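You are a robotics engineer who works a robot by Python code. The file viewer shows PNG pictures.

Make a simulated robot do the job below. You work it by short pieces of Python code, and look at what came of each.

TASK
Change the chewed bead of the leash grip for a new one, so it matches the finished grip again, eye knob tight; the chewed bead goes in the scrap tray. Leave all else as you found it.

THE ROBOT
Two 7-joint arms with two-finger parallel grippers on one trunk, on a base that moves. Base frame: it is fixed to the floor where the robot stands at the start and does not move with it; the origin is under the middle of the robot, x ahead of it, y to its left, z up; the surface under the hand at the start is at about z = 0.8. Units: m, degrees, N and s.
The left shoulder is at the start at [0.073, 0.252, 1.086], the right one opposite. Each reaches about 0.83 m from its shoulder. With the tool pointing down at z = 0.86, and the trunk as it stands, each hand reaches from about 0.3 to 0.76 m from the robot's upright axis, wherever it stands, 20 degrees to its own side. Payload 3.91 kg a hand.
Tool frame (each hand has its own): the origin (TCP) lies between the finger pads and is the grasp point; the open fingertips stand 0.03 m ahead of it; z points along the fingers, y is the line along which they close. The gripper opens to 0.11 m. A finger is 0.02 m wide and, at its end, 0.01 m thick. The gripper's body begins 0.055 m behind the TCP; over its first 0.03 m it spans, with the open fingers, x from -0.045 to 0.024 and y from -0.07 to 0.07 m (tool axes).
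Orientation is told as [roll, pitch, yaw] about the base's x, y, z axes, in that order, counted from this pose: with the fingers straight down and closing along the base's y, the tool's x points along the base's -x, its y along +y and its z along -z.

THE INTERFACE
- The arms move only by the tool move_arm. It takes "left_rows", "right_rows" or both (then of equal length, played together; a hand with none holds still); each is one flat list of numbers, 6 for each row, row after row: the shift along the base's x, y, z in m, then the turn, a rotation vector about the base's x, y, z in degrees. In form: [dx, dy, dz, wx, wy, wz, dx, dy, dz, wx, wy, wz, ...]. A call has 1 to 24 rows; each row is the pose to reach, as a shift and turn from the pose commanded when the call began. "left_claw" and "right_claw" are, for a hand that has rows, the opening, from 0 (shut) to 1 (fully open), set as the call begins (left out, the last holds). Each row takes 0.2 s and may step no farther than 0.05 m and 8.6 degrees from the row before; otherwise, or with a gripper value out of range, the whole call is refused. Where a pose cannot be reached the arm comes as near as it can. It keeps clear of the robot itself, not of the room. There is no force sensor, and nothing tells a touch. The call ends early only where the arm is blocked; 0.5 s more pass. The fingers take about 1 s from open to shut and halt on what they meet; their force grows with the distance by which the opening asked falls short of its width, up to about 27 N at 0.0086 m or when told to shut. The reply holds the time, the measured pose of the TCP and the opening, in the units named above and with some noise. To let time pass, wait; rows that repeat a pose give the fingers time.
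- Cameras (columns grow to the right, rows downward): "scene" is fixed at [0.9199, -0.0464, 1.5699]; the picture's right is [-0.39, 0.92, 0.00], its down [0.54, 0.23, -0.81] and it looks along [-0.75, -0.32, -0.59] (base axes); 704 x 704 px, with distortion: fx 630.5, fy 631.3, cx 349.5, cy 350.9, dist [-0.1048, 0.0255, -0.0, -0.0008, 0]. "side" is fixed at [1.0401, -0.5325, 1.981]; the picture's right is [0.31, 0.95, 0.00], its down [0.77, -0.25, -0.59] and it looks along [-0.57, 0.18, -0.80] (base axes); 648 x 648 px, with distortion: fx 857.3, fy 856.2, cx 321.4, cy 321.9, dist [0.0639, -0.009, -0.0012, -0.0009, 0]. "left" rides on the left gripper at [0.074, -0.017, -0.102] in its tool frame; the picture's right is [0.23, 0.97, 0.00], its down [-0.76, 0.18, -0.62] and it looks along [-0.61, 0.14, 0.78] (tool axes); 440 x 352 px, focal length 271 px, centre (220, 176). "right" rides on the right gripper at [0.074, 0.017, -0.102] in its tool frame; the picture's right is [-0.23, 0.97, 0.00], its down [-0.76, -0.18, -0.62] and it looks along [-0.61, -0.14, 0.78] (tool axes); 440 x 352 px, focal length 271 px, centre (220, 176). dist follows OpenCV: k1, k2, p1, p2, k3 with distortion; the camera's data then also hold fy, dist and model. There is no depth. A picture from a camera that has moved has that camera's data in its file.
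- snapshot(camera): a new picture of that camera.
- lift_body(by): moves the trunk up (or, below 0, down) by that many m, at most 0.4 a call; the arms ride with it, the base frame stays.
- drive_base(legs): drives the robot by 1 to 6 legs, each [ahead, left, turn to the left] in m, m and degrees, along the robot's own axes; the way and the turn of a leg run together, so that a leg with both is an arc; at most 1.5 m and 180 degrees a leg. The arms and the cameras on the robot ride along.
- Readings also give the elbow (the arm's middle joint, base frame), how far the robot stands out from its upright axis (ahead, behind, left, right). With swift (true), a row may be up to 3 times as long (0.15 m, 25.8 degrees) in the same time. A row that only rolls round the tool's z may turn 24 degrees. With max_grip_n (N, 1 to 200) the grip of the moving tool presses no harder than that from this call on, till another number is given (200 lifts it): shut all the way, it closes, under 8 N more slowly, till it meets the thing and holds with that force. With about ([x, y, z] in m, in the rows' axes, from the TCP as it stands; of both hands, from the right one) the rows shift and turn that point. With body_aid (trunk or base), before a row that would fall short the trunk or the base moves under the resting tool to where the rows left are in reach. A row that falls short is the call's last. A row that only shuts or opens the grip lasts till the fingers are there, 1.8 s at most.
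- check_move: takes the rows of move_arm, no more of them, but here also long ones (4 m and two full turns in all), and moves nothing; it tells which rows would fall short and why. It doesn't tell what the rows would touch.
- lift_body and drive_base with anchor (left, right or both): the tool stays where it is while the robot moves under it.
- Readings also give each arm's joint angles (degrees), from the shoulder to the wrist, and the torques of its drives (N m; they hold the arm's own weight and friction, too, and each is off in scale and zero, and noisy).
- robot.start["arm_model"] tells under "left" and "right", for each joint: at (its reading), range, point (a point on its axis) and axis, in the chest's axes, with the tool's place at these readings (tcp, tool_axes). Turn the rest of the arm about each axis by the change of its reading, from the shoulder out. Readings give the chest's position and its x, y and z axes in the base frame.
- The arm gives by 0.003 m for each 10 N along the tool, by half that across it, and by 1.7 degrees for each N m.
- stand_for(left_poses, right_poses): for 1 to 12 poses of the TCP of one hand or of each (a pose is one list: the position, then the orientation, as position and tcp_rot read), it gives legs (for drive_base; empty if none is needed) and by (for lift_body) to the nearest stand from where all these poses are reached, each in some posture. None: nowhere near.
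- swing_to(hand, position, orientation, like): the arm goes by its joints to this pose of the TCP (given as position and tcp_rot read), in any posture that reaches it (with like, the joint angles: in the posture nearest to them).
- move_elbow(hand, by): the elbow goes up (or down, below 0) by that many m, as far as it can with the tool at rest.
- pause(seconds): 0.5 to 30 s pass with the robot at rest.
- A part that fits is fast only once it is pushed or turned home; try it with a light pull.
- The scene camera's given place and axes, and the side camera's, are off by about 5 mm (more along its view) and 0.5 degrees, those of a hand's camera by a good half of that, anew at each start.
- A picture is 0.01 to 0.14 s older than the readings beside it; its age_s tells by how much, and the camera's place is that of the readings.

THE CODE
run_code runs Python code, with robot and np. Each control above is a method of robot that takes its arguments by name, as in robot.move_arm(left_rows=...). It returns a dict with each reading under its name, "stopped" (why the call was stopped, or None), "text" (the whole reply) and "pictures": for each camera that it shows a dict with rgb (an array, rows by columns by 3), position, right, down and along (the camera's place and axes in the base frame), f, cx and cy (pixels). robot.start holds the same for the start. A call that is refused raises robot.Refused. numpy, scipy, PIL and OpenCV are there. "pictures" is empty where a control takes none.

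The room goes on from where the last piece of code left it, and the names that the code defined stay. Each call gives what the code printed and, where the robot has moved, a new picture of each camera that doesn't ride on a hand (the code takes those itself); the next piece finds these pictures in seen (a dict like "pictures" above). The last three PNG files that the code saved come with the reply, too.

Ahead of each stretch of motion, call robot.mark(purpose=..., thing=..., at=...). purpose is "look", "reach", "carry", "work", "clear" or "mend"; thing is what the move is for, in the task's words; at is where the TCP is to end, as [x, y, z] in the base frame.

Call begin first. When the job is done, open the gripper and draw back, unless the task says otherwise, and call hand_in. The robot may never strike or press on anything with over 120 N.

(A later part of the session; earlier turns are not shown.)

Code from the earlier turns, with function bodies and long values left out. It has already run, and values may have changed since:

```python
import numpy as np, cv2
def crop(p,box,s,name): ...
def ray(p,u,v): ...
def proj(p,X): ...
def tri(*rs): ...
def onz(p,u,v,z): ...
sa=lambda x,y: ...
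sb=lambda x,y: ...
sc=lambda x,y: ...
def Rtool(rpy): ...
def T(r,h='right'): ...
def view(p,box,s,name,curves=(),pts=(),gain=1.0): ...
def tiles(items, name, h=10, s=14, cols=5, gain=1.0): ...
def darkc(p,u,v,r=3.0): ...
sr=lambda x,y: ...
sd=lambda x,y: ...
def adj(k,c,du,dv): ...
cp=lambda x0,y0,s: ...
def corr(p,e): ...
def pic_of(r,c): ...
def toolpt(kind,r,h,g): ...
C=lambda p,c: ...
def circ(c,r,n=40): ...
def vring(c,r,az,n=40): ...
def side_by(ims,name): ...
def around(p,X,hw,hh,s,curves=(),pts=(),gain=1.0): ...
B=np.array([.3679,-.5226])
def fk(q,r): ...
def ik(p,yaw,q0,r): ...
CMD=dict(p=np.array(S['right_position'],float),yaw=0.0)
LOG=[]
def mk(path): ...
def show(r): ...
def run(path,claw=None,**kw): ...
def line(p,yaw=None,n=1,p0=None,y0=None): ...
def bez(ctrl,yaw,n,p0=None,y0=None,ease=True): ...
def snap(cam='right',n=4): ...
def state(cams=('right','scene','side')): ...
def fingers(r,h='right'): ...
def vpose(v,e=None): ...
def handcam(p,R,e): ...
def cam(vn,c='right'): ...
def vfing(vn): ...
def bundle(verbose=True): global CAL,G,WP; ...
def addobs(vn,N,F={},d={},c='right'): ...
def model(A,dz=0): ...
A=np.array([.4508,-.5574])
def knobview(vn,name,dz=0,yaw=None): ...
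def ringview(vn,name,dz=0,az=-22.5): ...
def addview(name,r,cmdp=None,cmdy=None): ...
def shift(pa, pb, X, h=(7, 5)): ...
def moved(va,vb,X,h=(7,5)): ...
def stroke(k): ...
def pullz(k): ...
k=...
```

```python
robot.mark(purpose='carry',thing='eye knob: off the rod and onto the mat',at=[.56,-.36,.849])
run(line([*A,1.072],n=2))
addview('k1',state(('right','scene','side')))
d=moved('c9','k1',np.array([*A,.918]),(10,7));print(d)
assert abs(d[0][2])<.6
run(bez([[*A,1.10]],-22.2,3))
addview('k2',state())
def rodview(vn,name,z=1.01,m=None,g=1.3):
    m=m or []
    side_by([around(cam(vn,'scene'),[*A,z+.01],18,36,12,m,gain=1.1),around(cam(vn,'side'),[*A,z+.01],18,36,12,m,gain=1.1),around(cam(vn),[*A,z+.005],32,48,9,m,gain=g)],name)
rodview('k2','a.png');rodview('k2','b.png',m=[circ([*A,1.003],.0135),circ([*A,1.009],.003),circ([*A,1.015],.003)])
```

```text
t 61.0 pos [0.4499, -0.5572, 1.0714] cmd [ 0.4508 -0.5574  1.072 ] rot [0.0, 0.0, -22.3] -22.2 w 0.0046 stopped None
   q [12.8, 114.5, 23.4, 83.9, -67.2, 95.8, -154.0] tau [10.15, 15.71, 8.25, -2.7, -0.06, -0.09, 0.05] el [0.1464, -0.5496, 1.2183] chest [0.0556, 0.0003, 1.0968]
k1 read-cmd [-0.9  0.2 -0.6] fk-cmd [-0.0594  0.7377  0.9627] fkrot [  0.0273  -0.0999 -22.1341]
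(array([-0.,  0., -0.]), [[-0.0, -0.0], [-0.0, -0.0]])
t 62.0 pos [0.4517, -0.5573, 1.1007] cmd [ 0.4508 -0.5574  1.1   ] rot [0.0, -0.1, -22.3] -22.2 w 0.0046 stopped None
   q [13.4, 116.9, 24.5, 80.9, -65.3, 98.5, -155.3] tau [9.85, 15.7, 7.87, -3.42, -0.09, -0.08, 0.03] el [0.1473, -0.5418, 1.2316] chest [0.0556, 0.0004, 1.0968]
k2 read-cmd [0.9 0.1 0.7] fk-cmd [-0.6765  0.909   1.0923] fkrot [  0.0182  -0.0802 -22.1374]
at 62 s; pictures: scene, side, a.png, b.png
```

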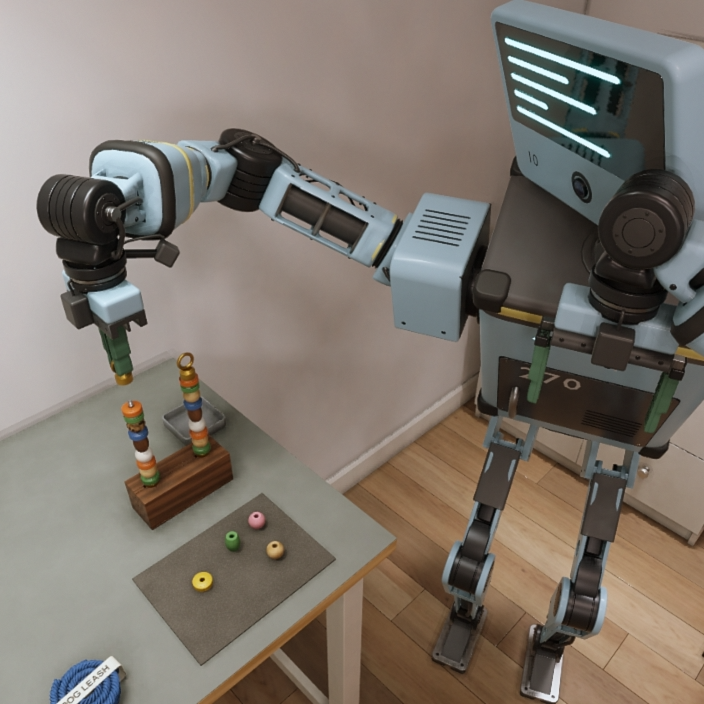

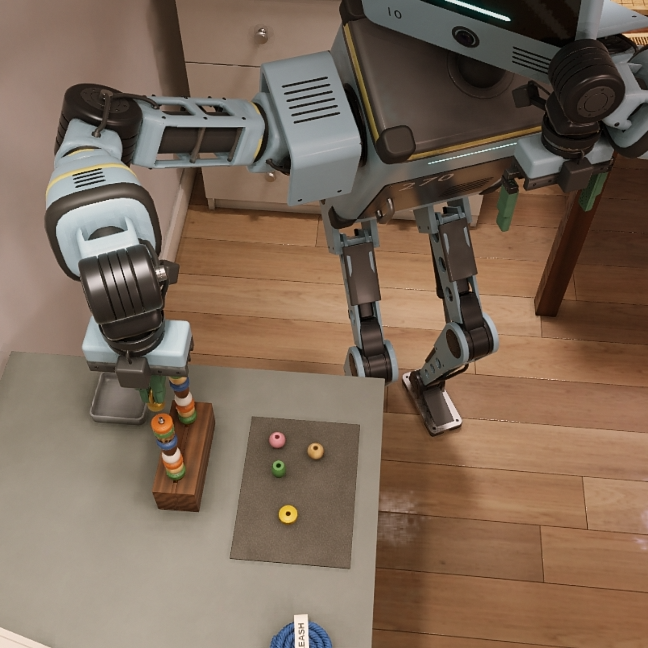

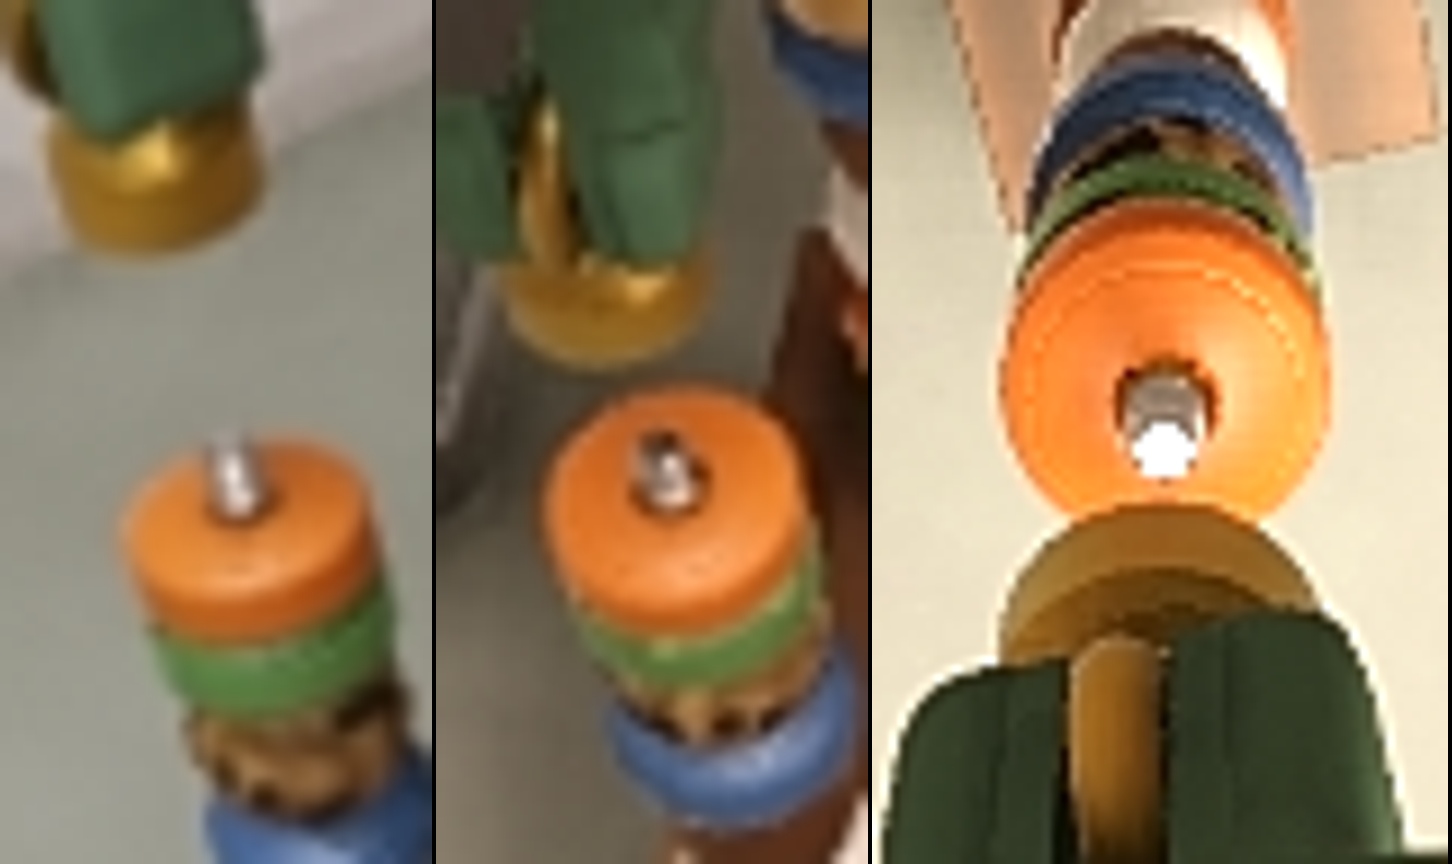

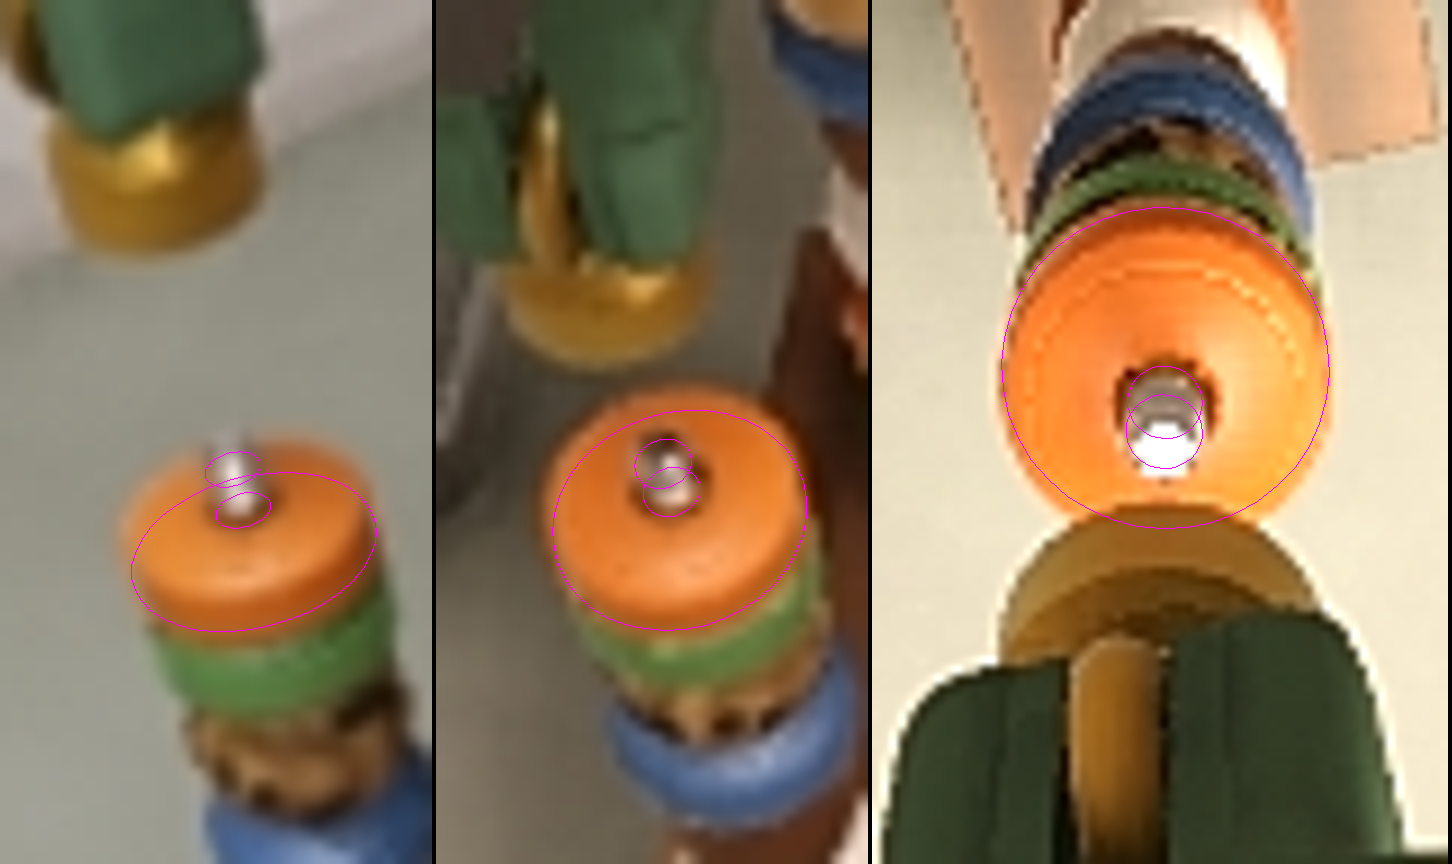

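```python
u_=np.array([np.cos(np.radians(-22.5)),np.sin(np.radians(-22.5)),0]);v_=np.array([-u_[1],u_[0],0])
UV=lambda u,v,z: u*u_+v*v_+[0,0,z]
for n,X in WP.items(): print(n,round(X@u_,3),round(X@v_,3),round(X[2],4))
print('A',np.r_[A,0]@u_,np.r_[A,0]@v_)
tr=[onz(cam('s0','side'),*uv,.82) for uv in [(101,370.5),(153.5,373),(143.5,418),(89.5,416)]]
TR=np.mean(tr,0);print('tray',TR,TR@u_,TR@v_,[(round(x@u_,3),round(x@v_,3)) for x in tr])
def clear(q,r):
    a,R,pt=fk(q,r);sh,el,wr=pt[1],pt[3],pt[5]
    f=[(el+(wr-el)*t,rad) for t,rad in[(0,.05),(.2,.045),(.35,.058),(.5,.062),(.65,.06),(.8,.045),(1,.052)]]+[(sh+(el-sh)*t,.05) for t in(.4,.7)]+[(a-R[:,2]*.13,.045)]
    f+=[(a+R@np.array(l),rad) for l,rad in[([.09,.02,-.115],.022),([0,.055,-.075],.03),([0,-.055,-.075],.03),([-.03,0,-.07],.022)]]
    out=[]
    for X,top in((A,1.02),(B,1.054)):
        out.append(min(np.linalg.norm(p-[*X,np.clip(p[2],.86,top)])-rad-.014 for p,rad in f))
    out.append(min(p@v_+.675-rad for p,rad in f))
    return np.array(out)
def sim(path,r=None,q=None):
    r=r or LOG[-1];q=np.array(r['right_joint angles']) if q is None else q;cl=[];em=0
    for p,y in path:
        q,e,el=ik(np.array(p),y,q,r);cl.append(clear(q,r));em=max(em,e)
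    print('end',np.array(p),'q',q.round(),'el',el,'err',round(em,2),'min clear A,B,wall',np.min(cl,0).round(3));return q
for u,v in[(.62,-.115),(.68,-.115),(.66,-.13),(.554,-.152)]:
    sim(bez([UV(u,v,1.12),UV(u,v,1.05),UV(u,v,.835)],-22.2,12))
sim(bez([[*TR[:2],1.2],[*TR[:2],1.1],[*TR[:2],.84]],-22.2,12))
```

```text
blk1 0.659 -0.372 0.86
blk2 0.659 -0.313 0.86
blk2b 0.659 -0.313 0.8005
blk3 0.51 -0.313 0.86
blk3b 0.511 -0.312 0.8019
blk4 0.51 -0.371 0.86
hgreen 0.59 -0.204 0.8291
hpink 0.54 -0.212 0.824
hwood 0.554 -0.152 0.824
hyellow 0.657 -0.183 0.8139
mat1 0.495 -0.257 0.8031
mat2 0.496 -0.088 0.8031
mat3 0.725 -0.088 0.8031
mat4 0.725 -0.258 0.8031
tab 0.406 -0.052 0.8002
A 0.6297926384563891 -0.34245676011160875
tray [ 0.269  -0.6113  0.82  ] 0.48246929380706116 -0.46178078498566594 [(np.float64(0.442), np.float64(-0.505)), (np.float64(0.44), np.float64(-0.421)), (np.float64(0.522), np.float64(-0.419)), (np.float64(0.525), np.float64(-0.502))]
end [ 0.5288 -0.3435  0.835 ] q [ -29.  136.   33.   97.  -69.   55. -122.] el [ 0.3023 -0.4705  1.1919] err 0.0 min clear A,B,wall [0.102 0.054 0.19 ]
end [ 0.5842 -0.3665  0.835 ] q [ -35.  141.   35.   80.  -61.   58. -134.] el [ 0.3276 -0.4487  1.1755] err 0.0 min clear A,B,wall [0.094 0.061 0.196]
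end [ 0.56   -0.3727  0.835 ] q [ -32.  137.   34.   87.  -64.   57. -131.] el [ 0.311  -0.4658  1.1819] err 0.0 min clear A,B,wall [0.086 0.047 0.193]
end [ 0.4537 -0.3524  0.835 ] q [ -21.  126.   28.  114.  -80.   56. -113.] el [ 0.2511 -0.5131  1.1937] err 0.0 min clear A,B,wall [0.102 0.031 0.182]
end [ 0.269  -0.6113  0.84  ] q [  81.  114.  -75.  111.  -83.   64. -161.] el [-0.0063 -0.5673  1.1625] err 0.0 min clear A,B,wall [0.117 0.041 0.098]
at 62 s; pictures: none, as the robot has not moved
```

```python
KN=UV(.695,-.122,.850)
robot.mark(purpose='carry',thing='eye knob: onto the mat',at=KN.tolist())
path=bez([KN+[0,0,.27],KN+[0,0,.16],KN+[0,0,.06]],-22.2,13)
print(max(np.linalg.norm(a[0]-b[0]) for a,b in zip(path,path[1:])))
r=run(path)
print(clear(r['right_joint angles'],r))
addview('k3',state())
q=sim(line(KN,n=3))
assert clear(q,r).min()>.025
r=run(bez([KN+[0,0,.001]],-22.2,5))
addview('k4',state())
m=[circ([*KN[:2],.8031],.011)]
side_by([around(cam('k4','scene'),KN-[0,0,.03],25,36,10,m),around(cam('k4','side'),KN-[0,0,.03],25,36,10,m),around(cam('k4'),KN-[0,0,.045],32,45,8,m,gain=1.3)],'a.png')
```

```text
0.03799366140183865
t 65.1 pos [0.595, -0.3807, 0.9103] cmd [ 0.5954 -0.3787  0.91  ] rot [0.0, -0.1, -22.3] -22.2 w 0.0046 stopped None
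   q [-30.0, 137.8, 41.7, 77.5, -61.6, 69.7, -136.7] tau [18.51, 4.98, 6.98, -3.21, 0.0, -0.02, -0.01] el [0.3083, -0.4574, 1.1901] chest [0.0564, 0.0008, 1.0952]
[0.1105 0.0738 0.3192]
k3 read-cmd [-0.4089 -2.0217  0.3   ] fk-cmd [-0.3352 -0.9034 -0.4287] fkrot [  0.0614  -0.0849 -22.3309]
end [ 0.5954 -0.3787  0.85  ] q [ -36.  139.   41.   77.  -63.   63. -136.] el [ 0.3244 -0.4567  1.1657] err 0.0 min clear A,B,wall [0.087 0.054 0.322]
t 66.3 pos [0.5948, -0.3788, 0.8508] cmd [ 0.5954 -0.3787  0.851 ] rot [0.0, 0.0, -22.1] -22.2 w 0.0046 stopped None
   q [-36.1, 138.8, 40.5, 76.9, -62.9, 63.2, -136.3] tau [19.48, 4.3, 6.98, -3.43, -0.19, -0.11, 0.13] el [0.3238, -0.4553, 1.1669] chest [0.0566, 0.0009, 1.0952]
k4 read-cmd [-0.6089 -0.1217 -0.2   ] fk-cmd [ 0.2544  0.599  -0.0797] fkrot [ -0.0595  -0.05   -22.1898]
at 66 s; pictures: scene, side, a.png
```

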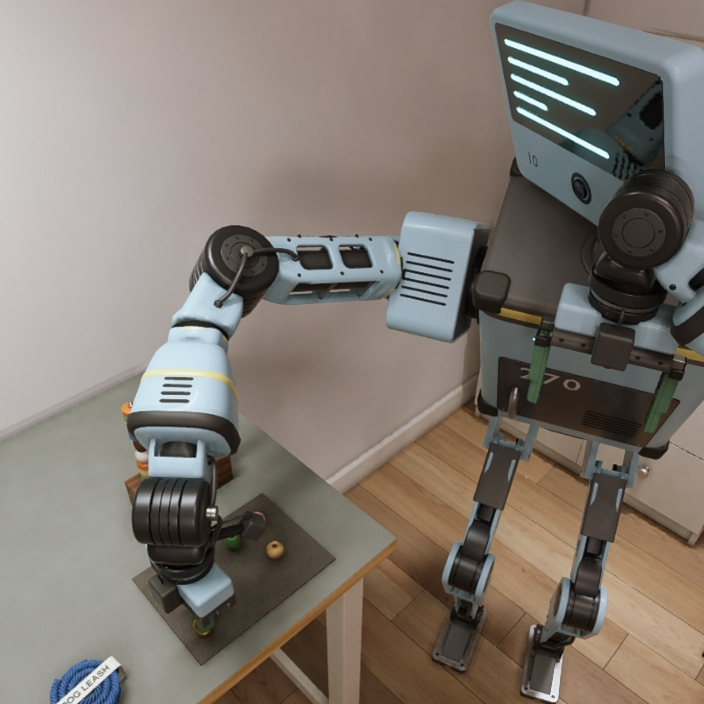

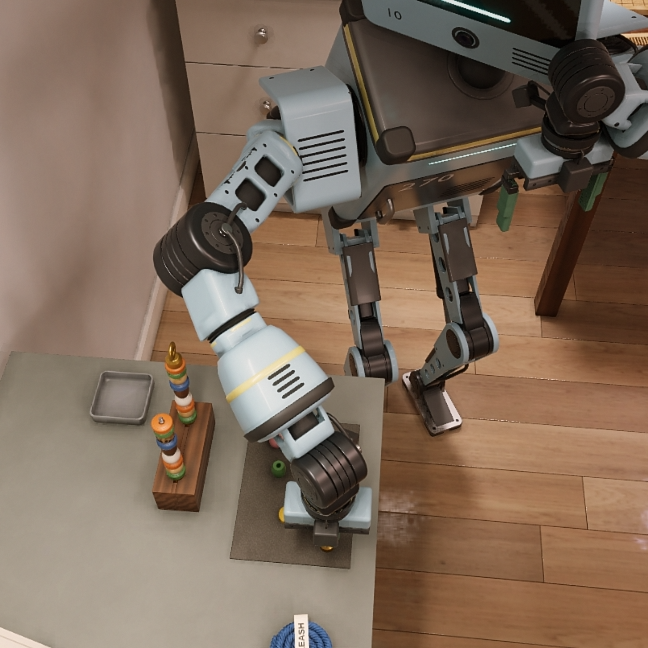

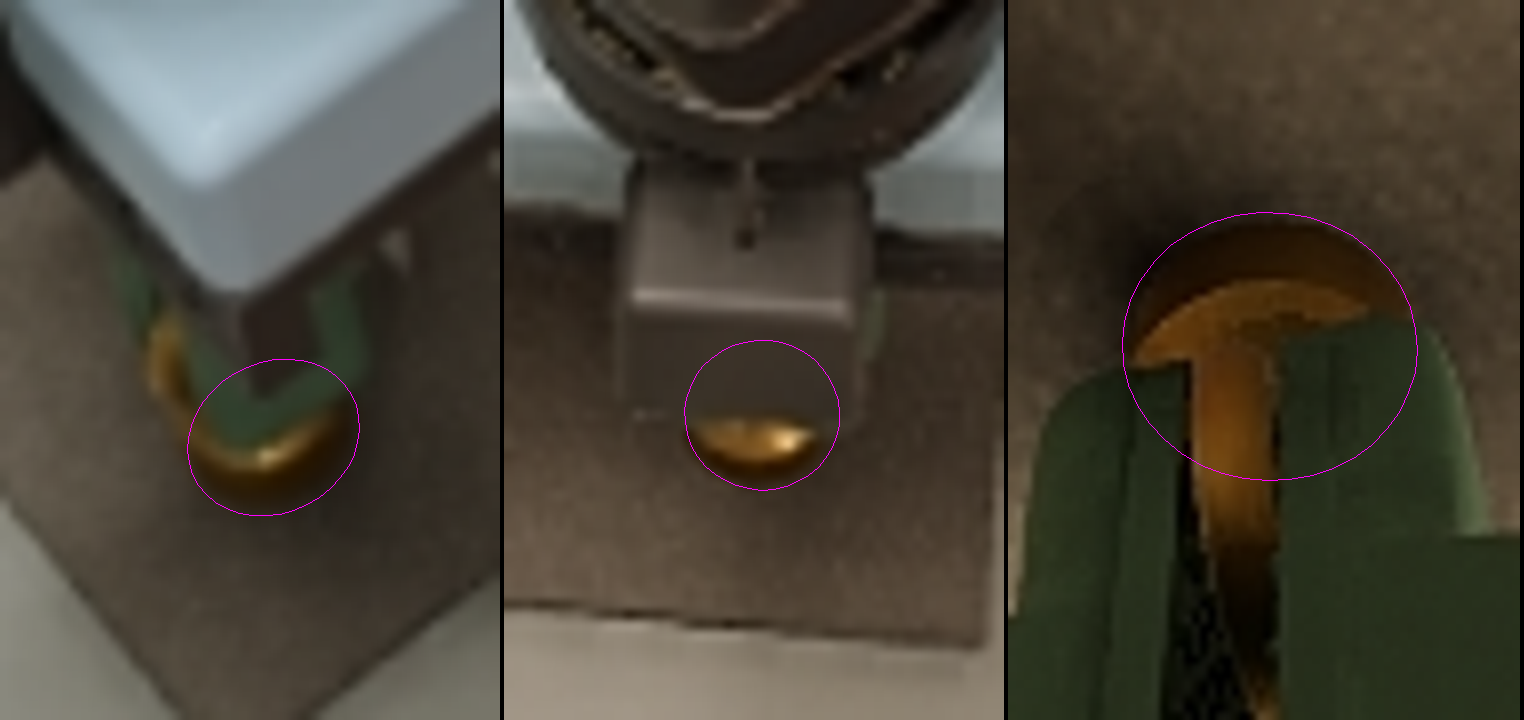

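```python
run(line(KN-[0,0,.0005]))
KNc=CMD['p'].copy()
robot.mark(purpose='clear',thing='eye knob',at=(KN+[0,0,.05]).tolist())
run(line(CMD['p']),claw=0.42)
addview('k5',state(('right','scene','side')))
robot.mark(purpose='reach',thing='orange and green beads above the chewed bead',at=[*A,1.019])
def chain(*segs):
    # segs: (ctrl points, yaw, n); returns the joined path
    out=[];p0=CMD['p'];y0=CMD['yaw']
    for ctrl,yaw,n in segs:
        b=bez(ctrl,yaw,n,p0,y0,ease=False);out+=b;p0,y0=b[-1]
    return out
def spline(way,n,yaw=None):
    # smooth path through control polygon (clamped B-spline), eased along its length
    from scipy.interpolate import BSpline
    c=np.array([CMD['p']]+[np.array(x,float) for x in way]);k=min(3,len(c)-1)
    t=np.r_[[0]*k,np.linspace(0,1,len(c)-k+1),[1]*k];X=BSpline(t,c,k)(np.linspace(0,1,600))
    s=np.r_[0,np.cumsum(np.linalg.norm(np.diff(X,axis=0),axis=1))];s/=s[-1]
    tt=np.arange(1,n+1)/n;ss=.25*tt+.75*tt*tt*(3-2*tt);y0=CMD['yaw'];yaw=y0 if yaw is None else yaw
    out=[(np.array([np.interp(x,s,X[:,j]) for j in range(3)]),y0+(yaw-y0)*t_) for x,t_ in zip(ss,tt)]
    st=np.linalg.norm(np.diff([CMD['p']]+[o[0] for o in out],axis=0),axis=1).max();assert st<.0495,st
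    return out
path=spline([KN+[0,0,.08],KN+[0,0,.22],[*A,1.15],[*A,1.08],[*A,1.05],[*A,1.019]],19)
print(np.array([[p@u_,p@v_,p[2]] for p,_ in path]).round(3).tolist())
q=sim(path)
r=run(path)
addview('d1',state())
m=[circ([*A,z],r_) for z,r_ in[(1.001,.0135),(.990,.0135),(.976,.012),(.957,.0135)]]+vfing('d1')
rodview('d1','a.png',z=.99,m=m)
```

```text
t 66.7 pos [0.5949, -0.3788, 0.8505] cmd [ 0.5954 -0.3787  0.8495] rot [0.1, -0.1, -22.1] -22.2 w 0.0046 stopped None
   q [-36.2, 138.8, 40.5, 76.8, -62.8, 63.1, -136.3] tau [17.73, 4.75, 6.5, -3.38, -0.06, 0.0, -0.01] el [0.3238, -0.4553, 1.1669] chest [0.0563, 0.0011, 1.0952]
t 67.4 pos [0.5955, -0.3782, 0.8486] cmd [ 0.5954 -0.3787  0.8495] rot [0.1, 0.0, -22.1] -22.2 w 0.0458 stopped None
   q [-36.3, 138.8, 40.5, 76.8, -62.8, 63.0, -136.3] tau [18.69, 3.99, 6.41, -3.2, -0.14, -0.08, 0.04] el [0.3253, -0.4543, 1.1655] chest [0.0564, 0.001, 1.0952]
k5 read-cmd [ 0.0911  0.4783 -0.9   ] fk-cmd [ 0.22    0.7338 -0.056 ] fkrot [  0.0679  -0.0179 -22.3129]
[[0.695, -0.122, 0.859], [0.695, -0.122, 0.875], [0.695, -0.122, 0.896], [0.695, -0.123, 0.921], [0.694, -0.125, 0.949], [0.693, -0.13, 0.981], [0.69, -0.139, 1.013], [0.685, -0.156, 1.044], [0.678, -0.18, 1.071], [0.669, -0.209, 1.092], [0.66, -0.241, 1.108], [0.65, -0.274, 1.119], [0.641, -0.306, 1.125], [0.632, -0.335, 1.117], [0.63, -0.342, 1.09], [0.63, -0.342, 1.065], [0.63, -0.342, 1.044], [0.63, -0.342, 1.029], [0.63, -0.342, 1.019]]
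end [ 0.4508 -0.5574  1.019 ] q [   6.  107.   30.   88.  -75.   95. -151.] el [ 0.1439 -0.5647  1.176 ] err 0.0 min clear A,B,wall [0.039 0.046 0.158]
t 71.7 pos [0.4509, -0.557, 1.0184] cmd [ 0.4508 -0.5574  1.019 ] rot [0.1, 0.0, -22.1] -22.2 w 0.0458 stopped None
   q [3.2, 106.1, 33.7, 88.5, -75.9, 95.6, -150.4] tau [9.87, 14.06, 8.27, -2.25, -0.2, -0.23, 0.05] el [0.1444, -0.5675, 1.174] chest [0.0552, -0.0005, 1.0983]
d1 read-cmd [ 0.1  0.4 -0.6] fk-cmd [-0.2868  0.1397  0.7697] fkrot [ -0.0995   0.0265 -22.1788]
at 72 s; pictures: scene, side, a.png
```

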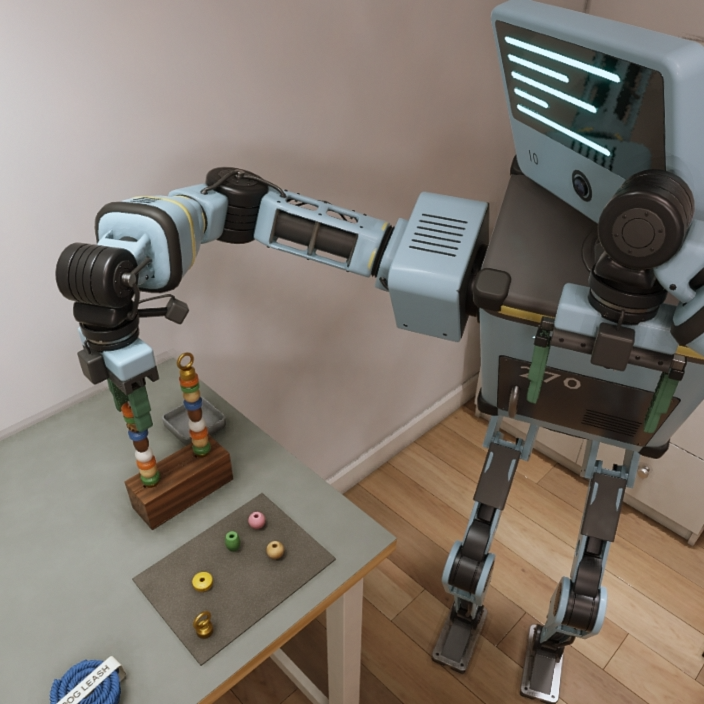

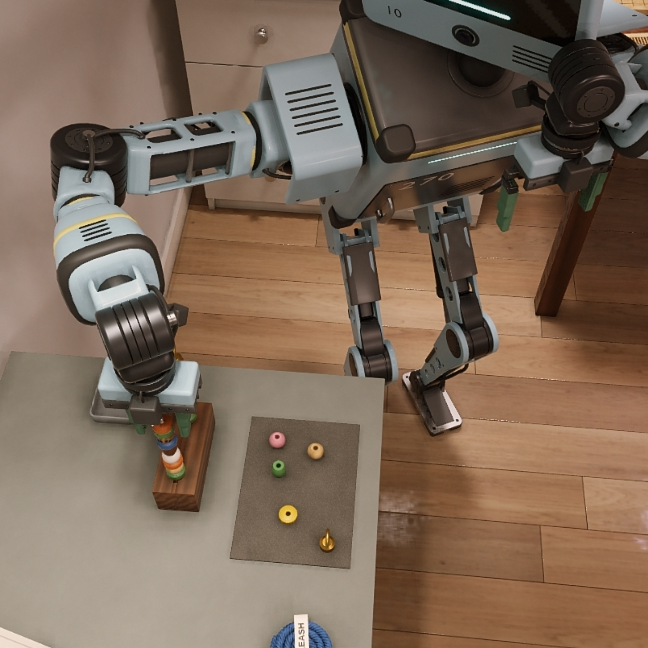

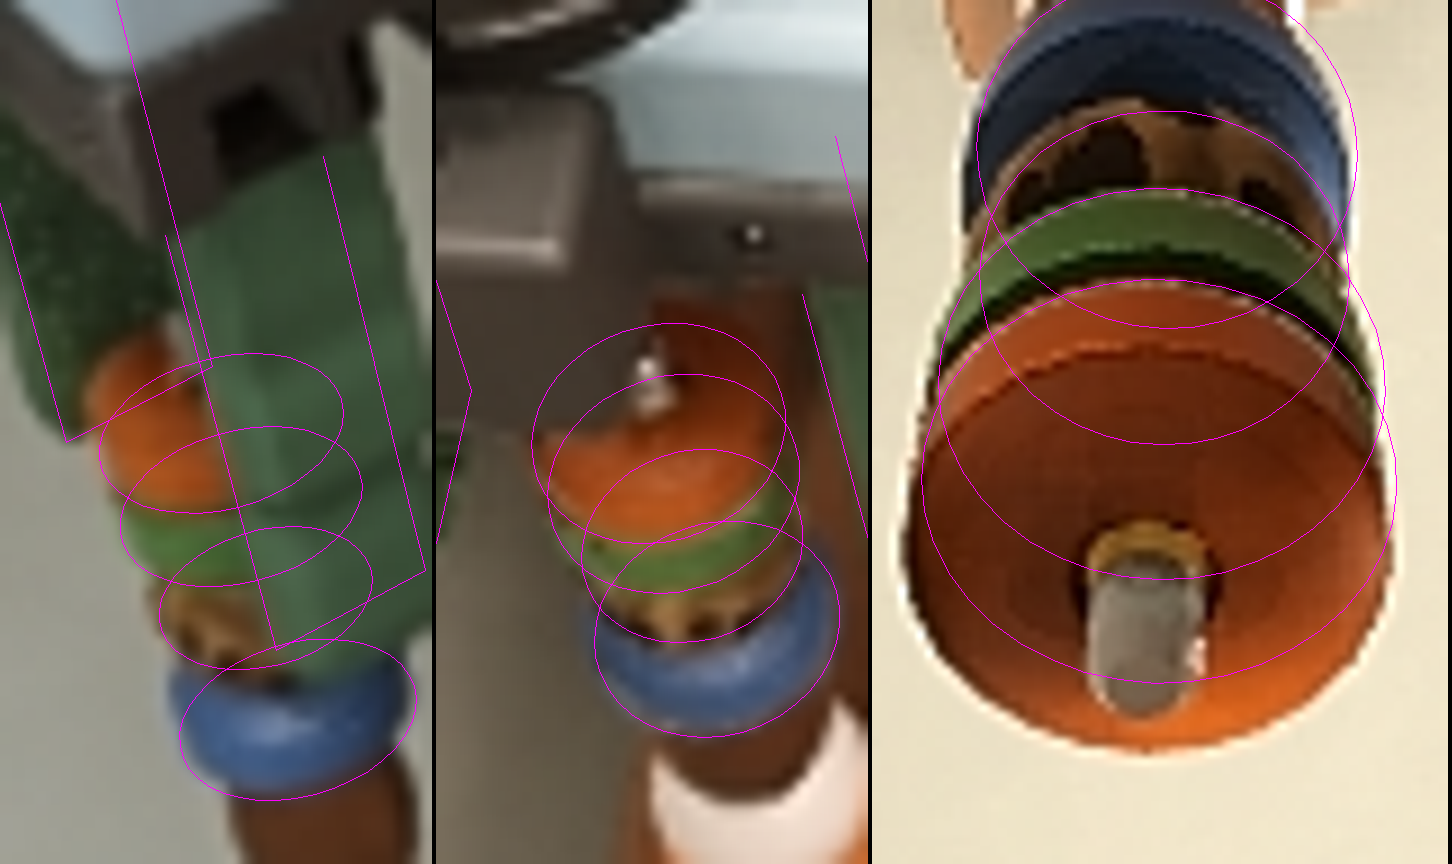

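```python
run(line([A[0],A[1]-.0003,1.0185]),claw=0)
addview('d2',state())
robot.mark(purpose='carry',thing='orange and green beads: off the rod',at=[*A,1.085])
run(line([A[0],A[1]-.0003,1.033],n=3))
addview('d3',state())
d=moved('d1','d3',np.array([*A,.918]),(10,7));print(d,moved('d1','d2',np.array([*A,.918]),(10,7)))
assert abs(d[0][2])<1.0
run(bez([[A[0],A[1]-.0003,1.085]],-22.2,6))
addview('d4',state())
rodview('d2','a.png',z=.99);rodview('d4','b.png',z=1.01,m=[circ([*A,1.017],.003),circ([*A,.976],.012)])
```

```text
t 72.5 pos [0.452, -0.5583, 1.0188] cmd [ 0.4508 -0.5577  1.0185] rot [0.1, -0.1, -22.1] -22.2 w 0.0257 stopped None
   q [3.2, 106.1, 33.6, 88.3, -75.9, 95.4, -150.6] tau [10.18, 13.75, 7.59, -1.35, -0.29, -0.14, 0.15] el [0.1444, -0.5675, 1.174] chest [0.0551, -0.0004, 1.0983]
d2 read-cmd [ 1.2 -0.6  0.3] fk-cmd [ 0.2063 -0.5446  1.0059] fkrot [ -0.0096  -0.1055 -22.1973]
t 73.3 pos [0.4524, -0.5569, 1.0327] cmd [ 0.4508 -0.5577  1.033 ] rot [0.1, 0.0, -22.1] -22.2 w 0.0257 stopped None
   q [4.1, 106.9, 34.0, 87.5, -75.1, 96.9, -150.8] tau [10.01, 15.18, 8.15, -2.48, -0.12, -0.04, 0.04] el [0.145, -0.564, 1.1779] chest [0.0552, -0.0005, 1.0983]
d3 read-cmd [ 1.6  0.8 -0.3] fk-cmd [-0.4856 -0.1017 -0.6132] fkrot [ -0.005    0.0339 -22.2163]
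(array([-0.03,  0.01,  0.02]), [[-0.0, -0.0], [-0.0, -0.05]]) (array([ 0.18, -0.1 ,  0.05]), [[-0.15, 0.05], [-0.05, 0.1]])
t 74.9 pos [0.4505, -0.5566, 1.0846] cmd [ 0.4508 -0.5577  1.085 ] rot [0.1, 0.0, -22.1] -22.2 w 0.0257 stopped None
   q [6.6, 111.2, 35.5, 82.6, -71.8, 101.7, -152.6] tau [10.55, 15.5, 8.2, -2.54, -0.06, 0.0, 0.05] el [0.1539, -0.5573, 1.2024] chest [0.0552, -0.0005, 1.0982]
d4 read-cmd [-0.3  1.1 -0.4] fk-cmd [ 0.0073 -0.3239 -0.2064] fkrot [ -0.0049  -0.0881 -22.2402]
at 75 s; pictures: scene, side, a.png, b.png
```

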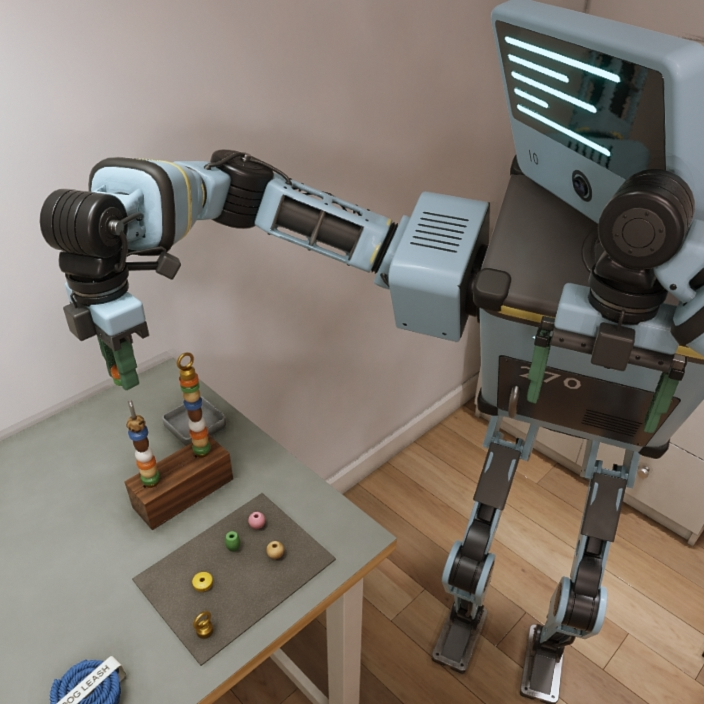

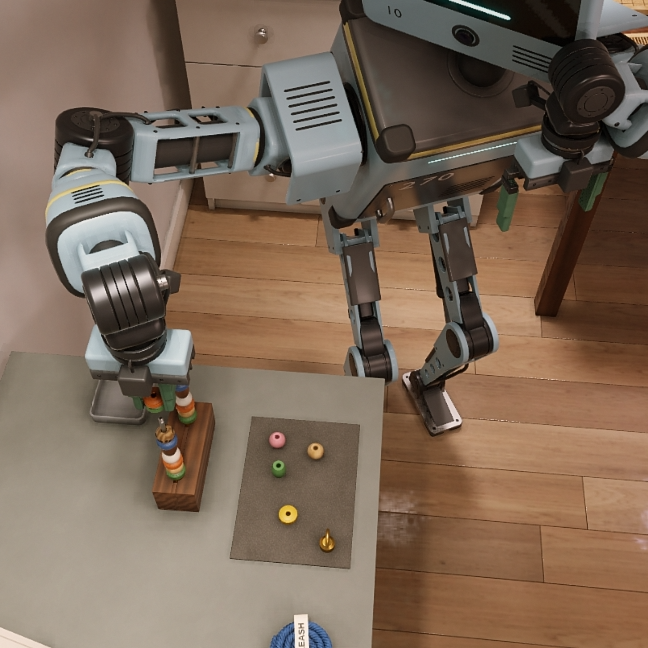

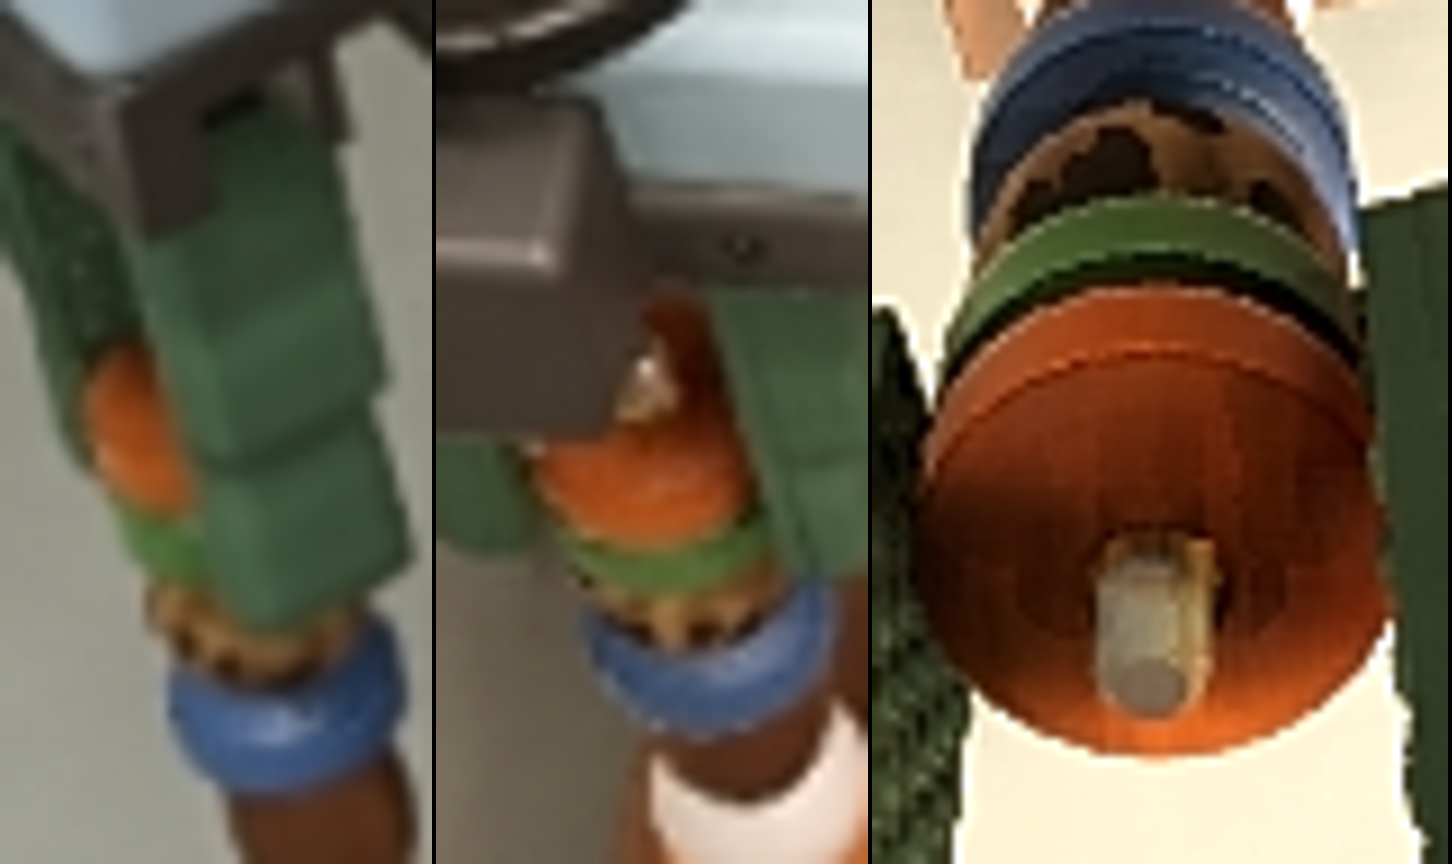

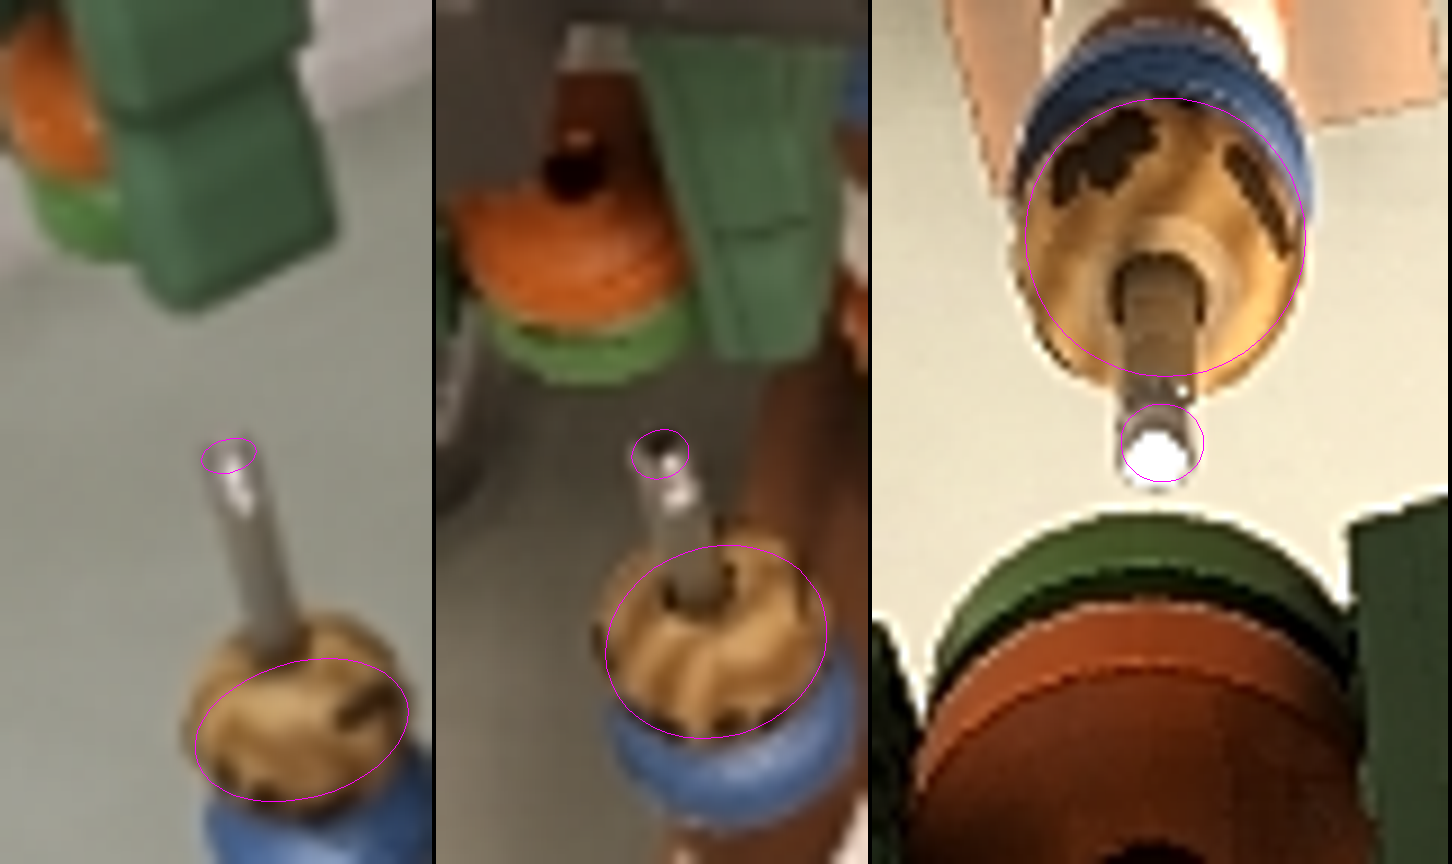

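```python
DS=UV(.62,-.12,.8343)
robot.mark(purpose='carry',thing='orange and green beads: onto the mat',at=DS.tolist())
path=spline([UV(.63,-.25,1.11),DS+[0,0,.24],DS+[0,0,.12],DS+[0,0,.06],DS+[0,0,.012]],16)
q=sim(path)
r=run(path+line(DS+[0,0,.0005],n=4,p0=path[-1][0]))
print(clear(r['right_joint angles'],r))
addview('d5',state())
m=[circ([*DS[:2],.8056],.0135)]+vfing('d5')
def spotview(vn,X,name,m):
    side_by([around(cam(vn,'scene'),X+[0,0,.01],25,36,10,m,gain=1.3),around(cam(vn,'side'),X+[0,0,.01],25,36,10,m,gain=1.3),around(cam(vn),X+[0,0,.01],40,52,7,m,gain=1.4)],name)
spotview('d5',np.array([*DS[:2],.803]),'a.png',m)
```

```text
end [ 0.5269 -0.3481  0.8463] q [ -31.  132.   40.   98.  -73.   61. -121.] el [ 0.2915 -0.488   1.1789] err 0.0 min clear A,B,wall [0.094 0.04  0.172]
t 79.4 pos [0.5275, -0.3491, 0.8344] cmd [ 0.5269 -0.3481  0.8348] rot [0.1, 0.0, -22.1] -22.2 w 0.0257 stopped None
   q [-30.4, 133.5, 36.3, 97.4, -71.7, 57.5, -121.6] tau [15.53, 5.14, 7.28, -2.58, -0.05, 0.0, 0.04] el [0.2972, -0.4828, 1.1827] chest [0.0553, -0.0002, 1.0951]
[0.093  0.0415 0.2936]
d5 read-cmd [ 0.6167 -0.9707 -0.4   ] fk-cmd [-0.7285 -0.397  -1.5716] fkrot [ -0.0186   0.0001 -22.2339]
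at 79 s; pictures: scene, side, a.png
```

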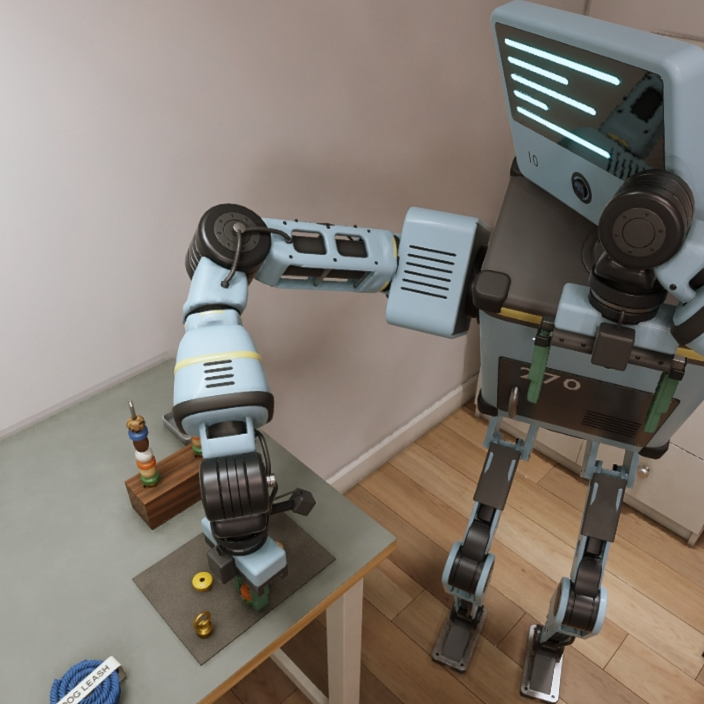

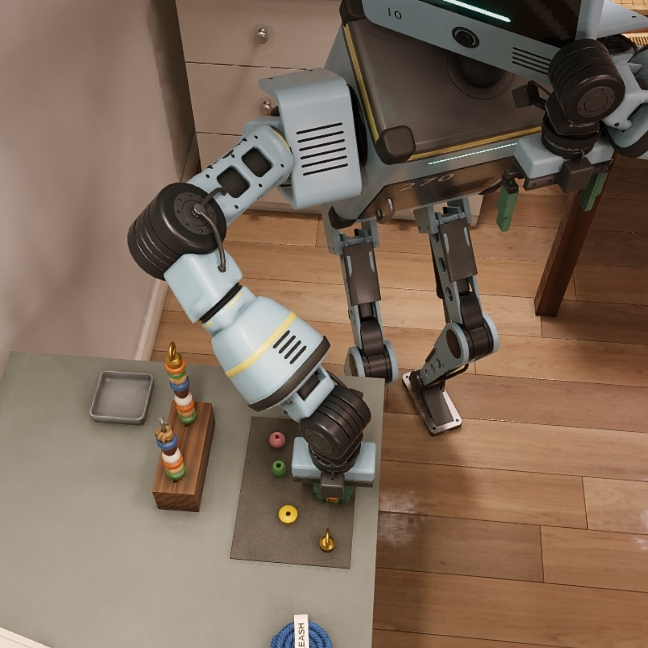

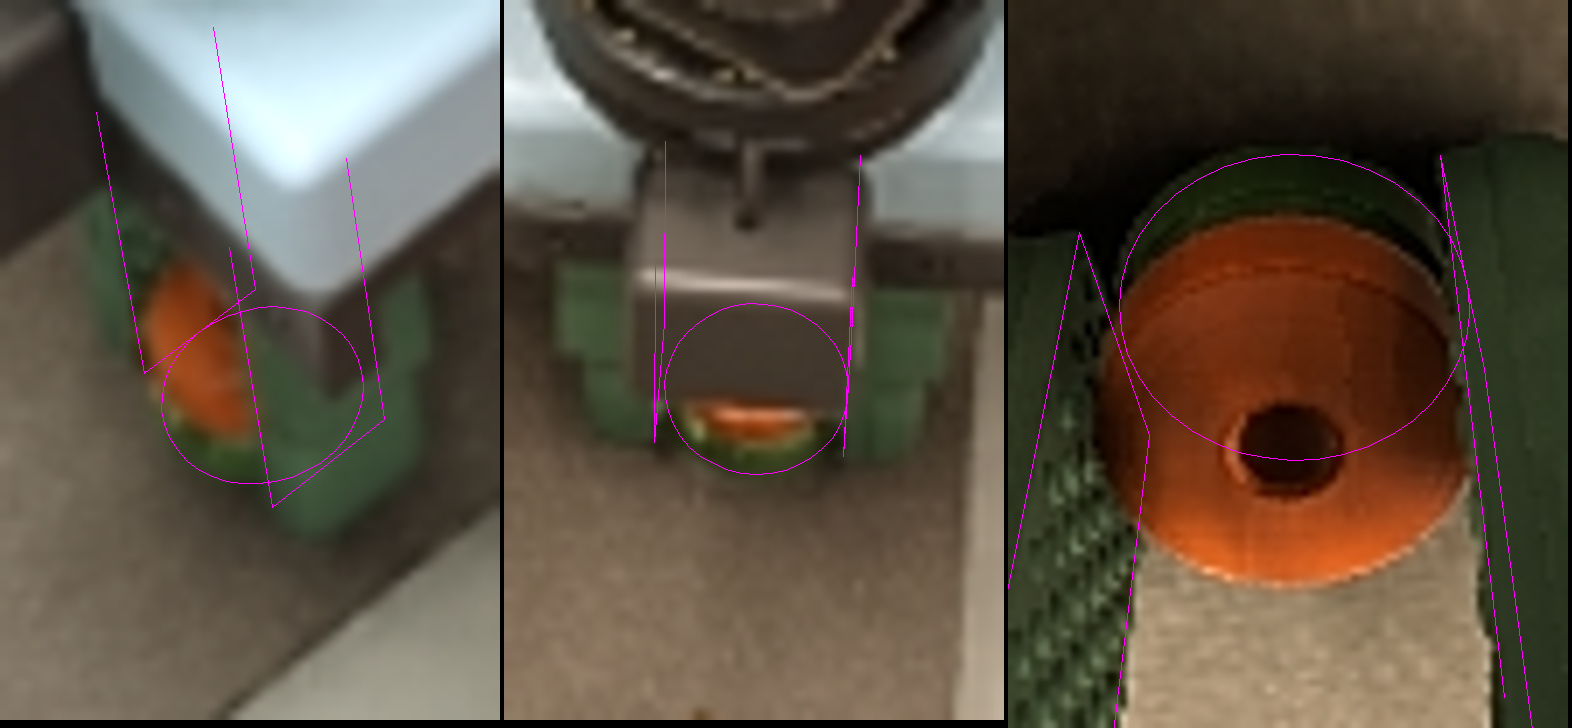

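```python
DSc=CMD['p'].copy()
robot.mark(purpose='clear',thing='orange and green beads',at=(DS+[0,0,.05]).tolist())
run(line(CMD['p']),claw=0.40)
addview('d6',state())
A2=np.array([.4507,-.5577])
robot.mark(purpose='reach',thing='chewed bead',at=[*A2,.9995])
path=spline([DS+[0,0,.08],DS+[0,0,.23],[*A2,1.14],[*A2,1.07],[*A2,1.04],[*A2,.9995]],20)
q=sim(path)
r=run(path)
addview('e1',state())
m=[circ([*A2,z],r_) for z,r_ in[(.976,.0125),(.957,.0135),(1.018,.002)]]+vfing('e1')
rodview('e1','a.png',z=.98,m=m)
spotview('d6',np.array([*DS[:2],.803]),'b.png',[])
```

```text
t 79.9 pos [0.5275, -0.3491, 0.8343] cmd [ 0.5269 -0.3481  0.8348] rot [0.1, 0.0, -22.1] -22.2 w 0.0441 stopped None
   q [-30.4, 133.5, 36.3, 97.4, -71.7, 57.5, -121.6] tau [16.36, 4.48, 7.13, -2.76, -0.14, -0.11, 0.07] el [0.2972, -0.4828, 1.1827] chest [0.0554, -0.0002, 1.0951]
d6 read-cmd [ 0.6167 -0.9707 -0.5   ] fk-cmd [-0.6285 -0.397  -1.5716] fkrot [ -0.0186   0.0001 -22.2339]
end [ 0.4507 -0.5577  0.9995] q [   6.  107.   27.   89.  -75.   92. -151.] el [ 0.1425 -0.5668  1.1733] err 0.0 min clear A,B,wall [0.022 0.027 0.156]
t 84.3 pos [0.4521, -0.5575, 1.0004] cmd [ 0.4507 -0.5577  0.9995] rot [0.1, -0.1, -22.1] -22.2 w 0.0441 stopped None
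   q [2.6, 105.1, 32.2, 89.7, -76.8, 93.3, -150.2] tau [9.61, 14.69, 8.53, -1.97, -0.17, -0.15, 0.01] el [0.1402, -0.5685, 1.1654] chest [0.0547, 0.0004, 1.0964]
e1 read-cmd [1.4 0.2 0.9] fk-cmd [-0.9394  0.7858 -0.6888] fkrot [ -0.0982  -0.0126 -22.105 ]
at 84 s; pictures: scene, side, a.png, b.png
```

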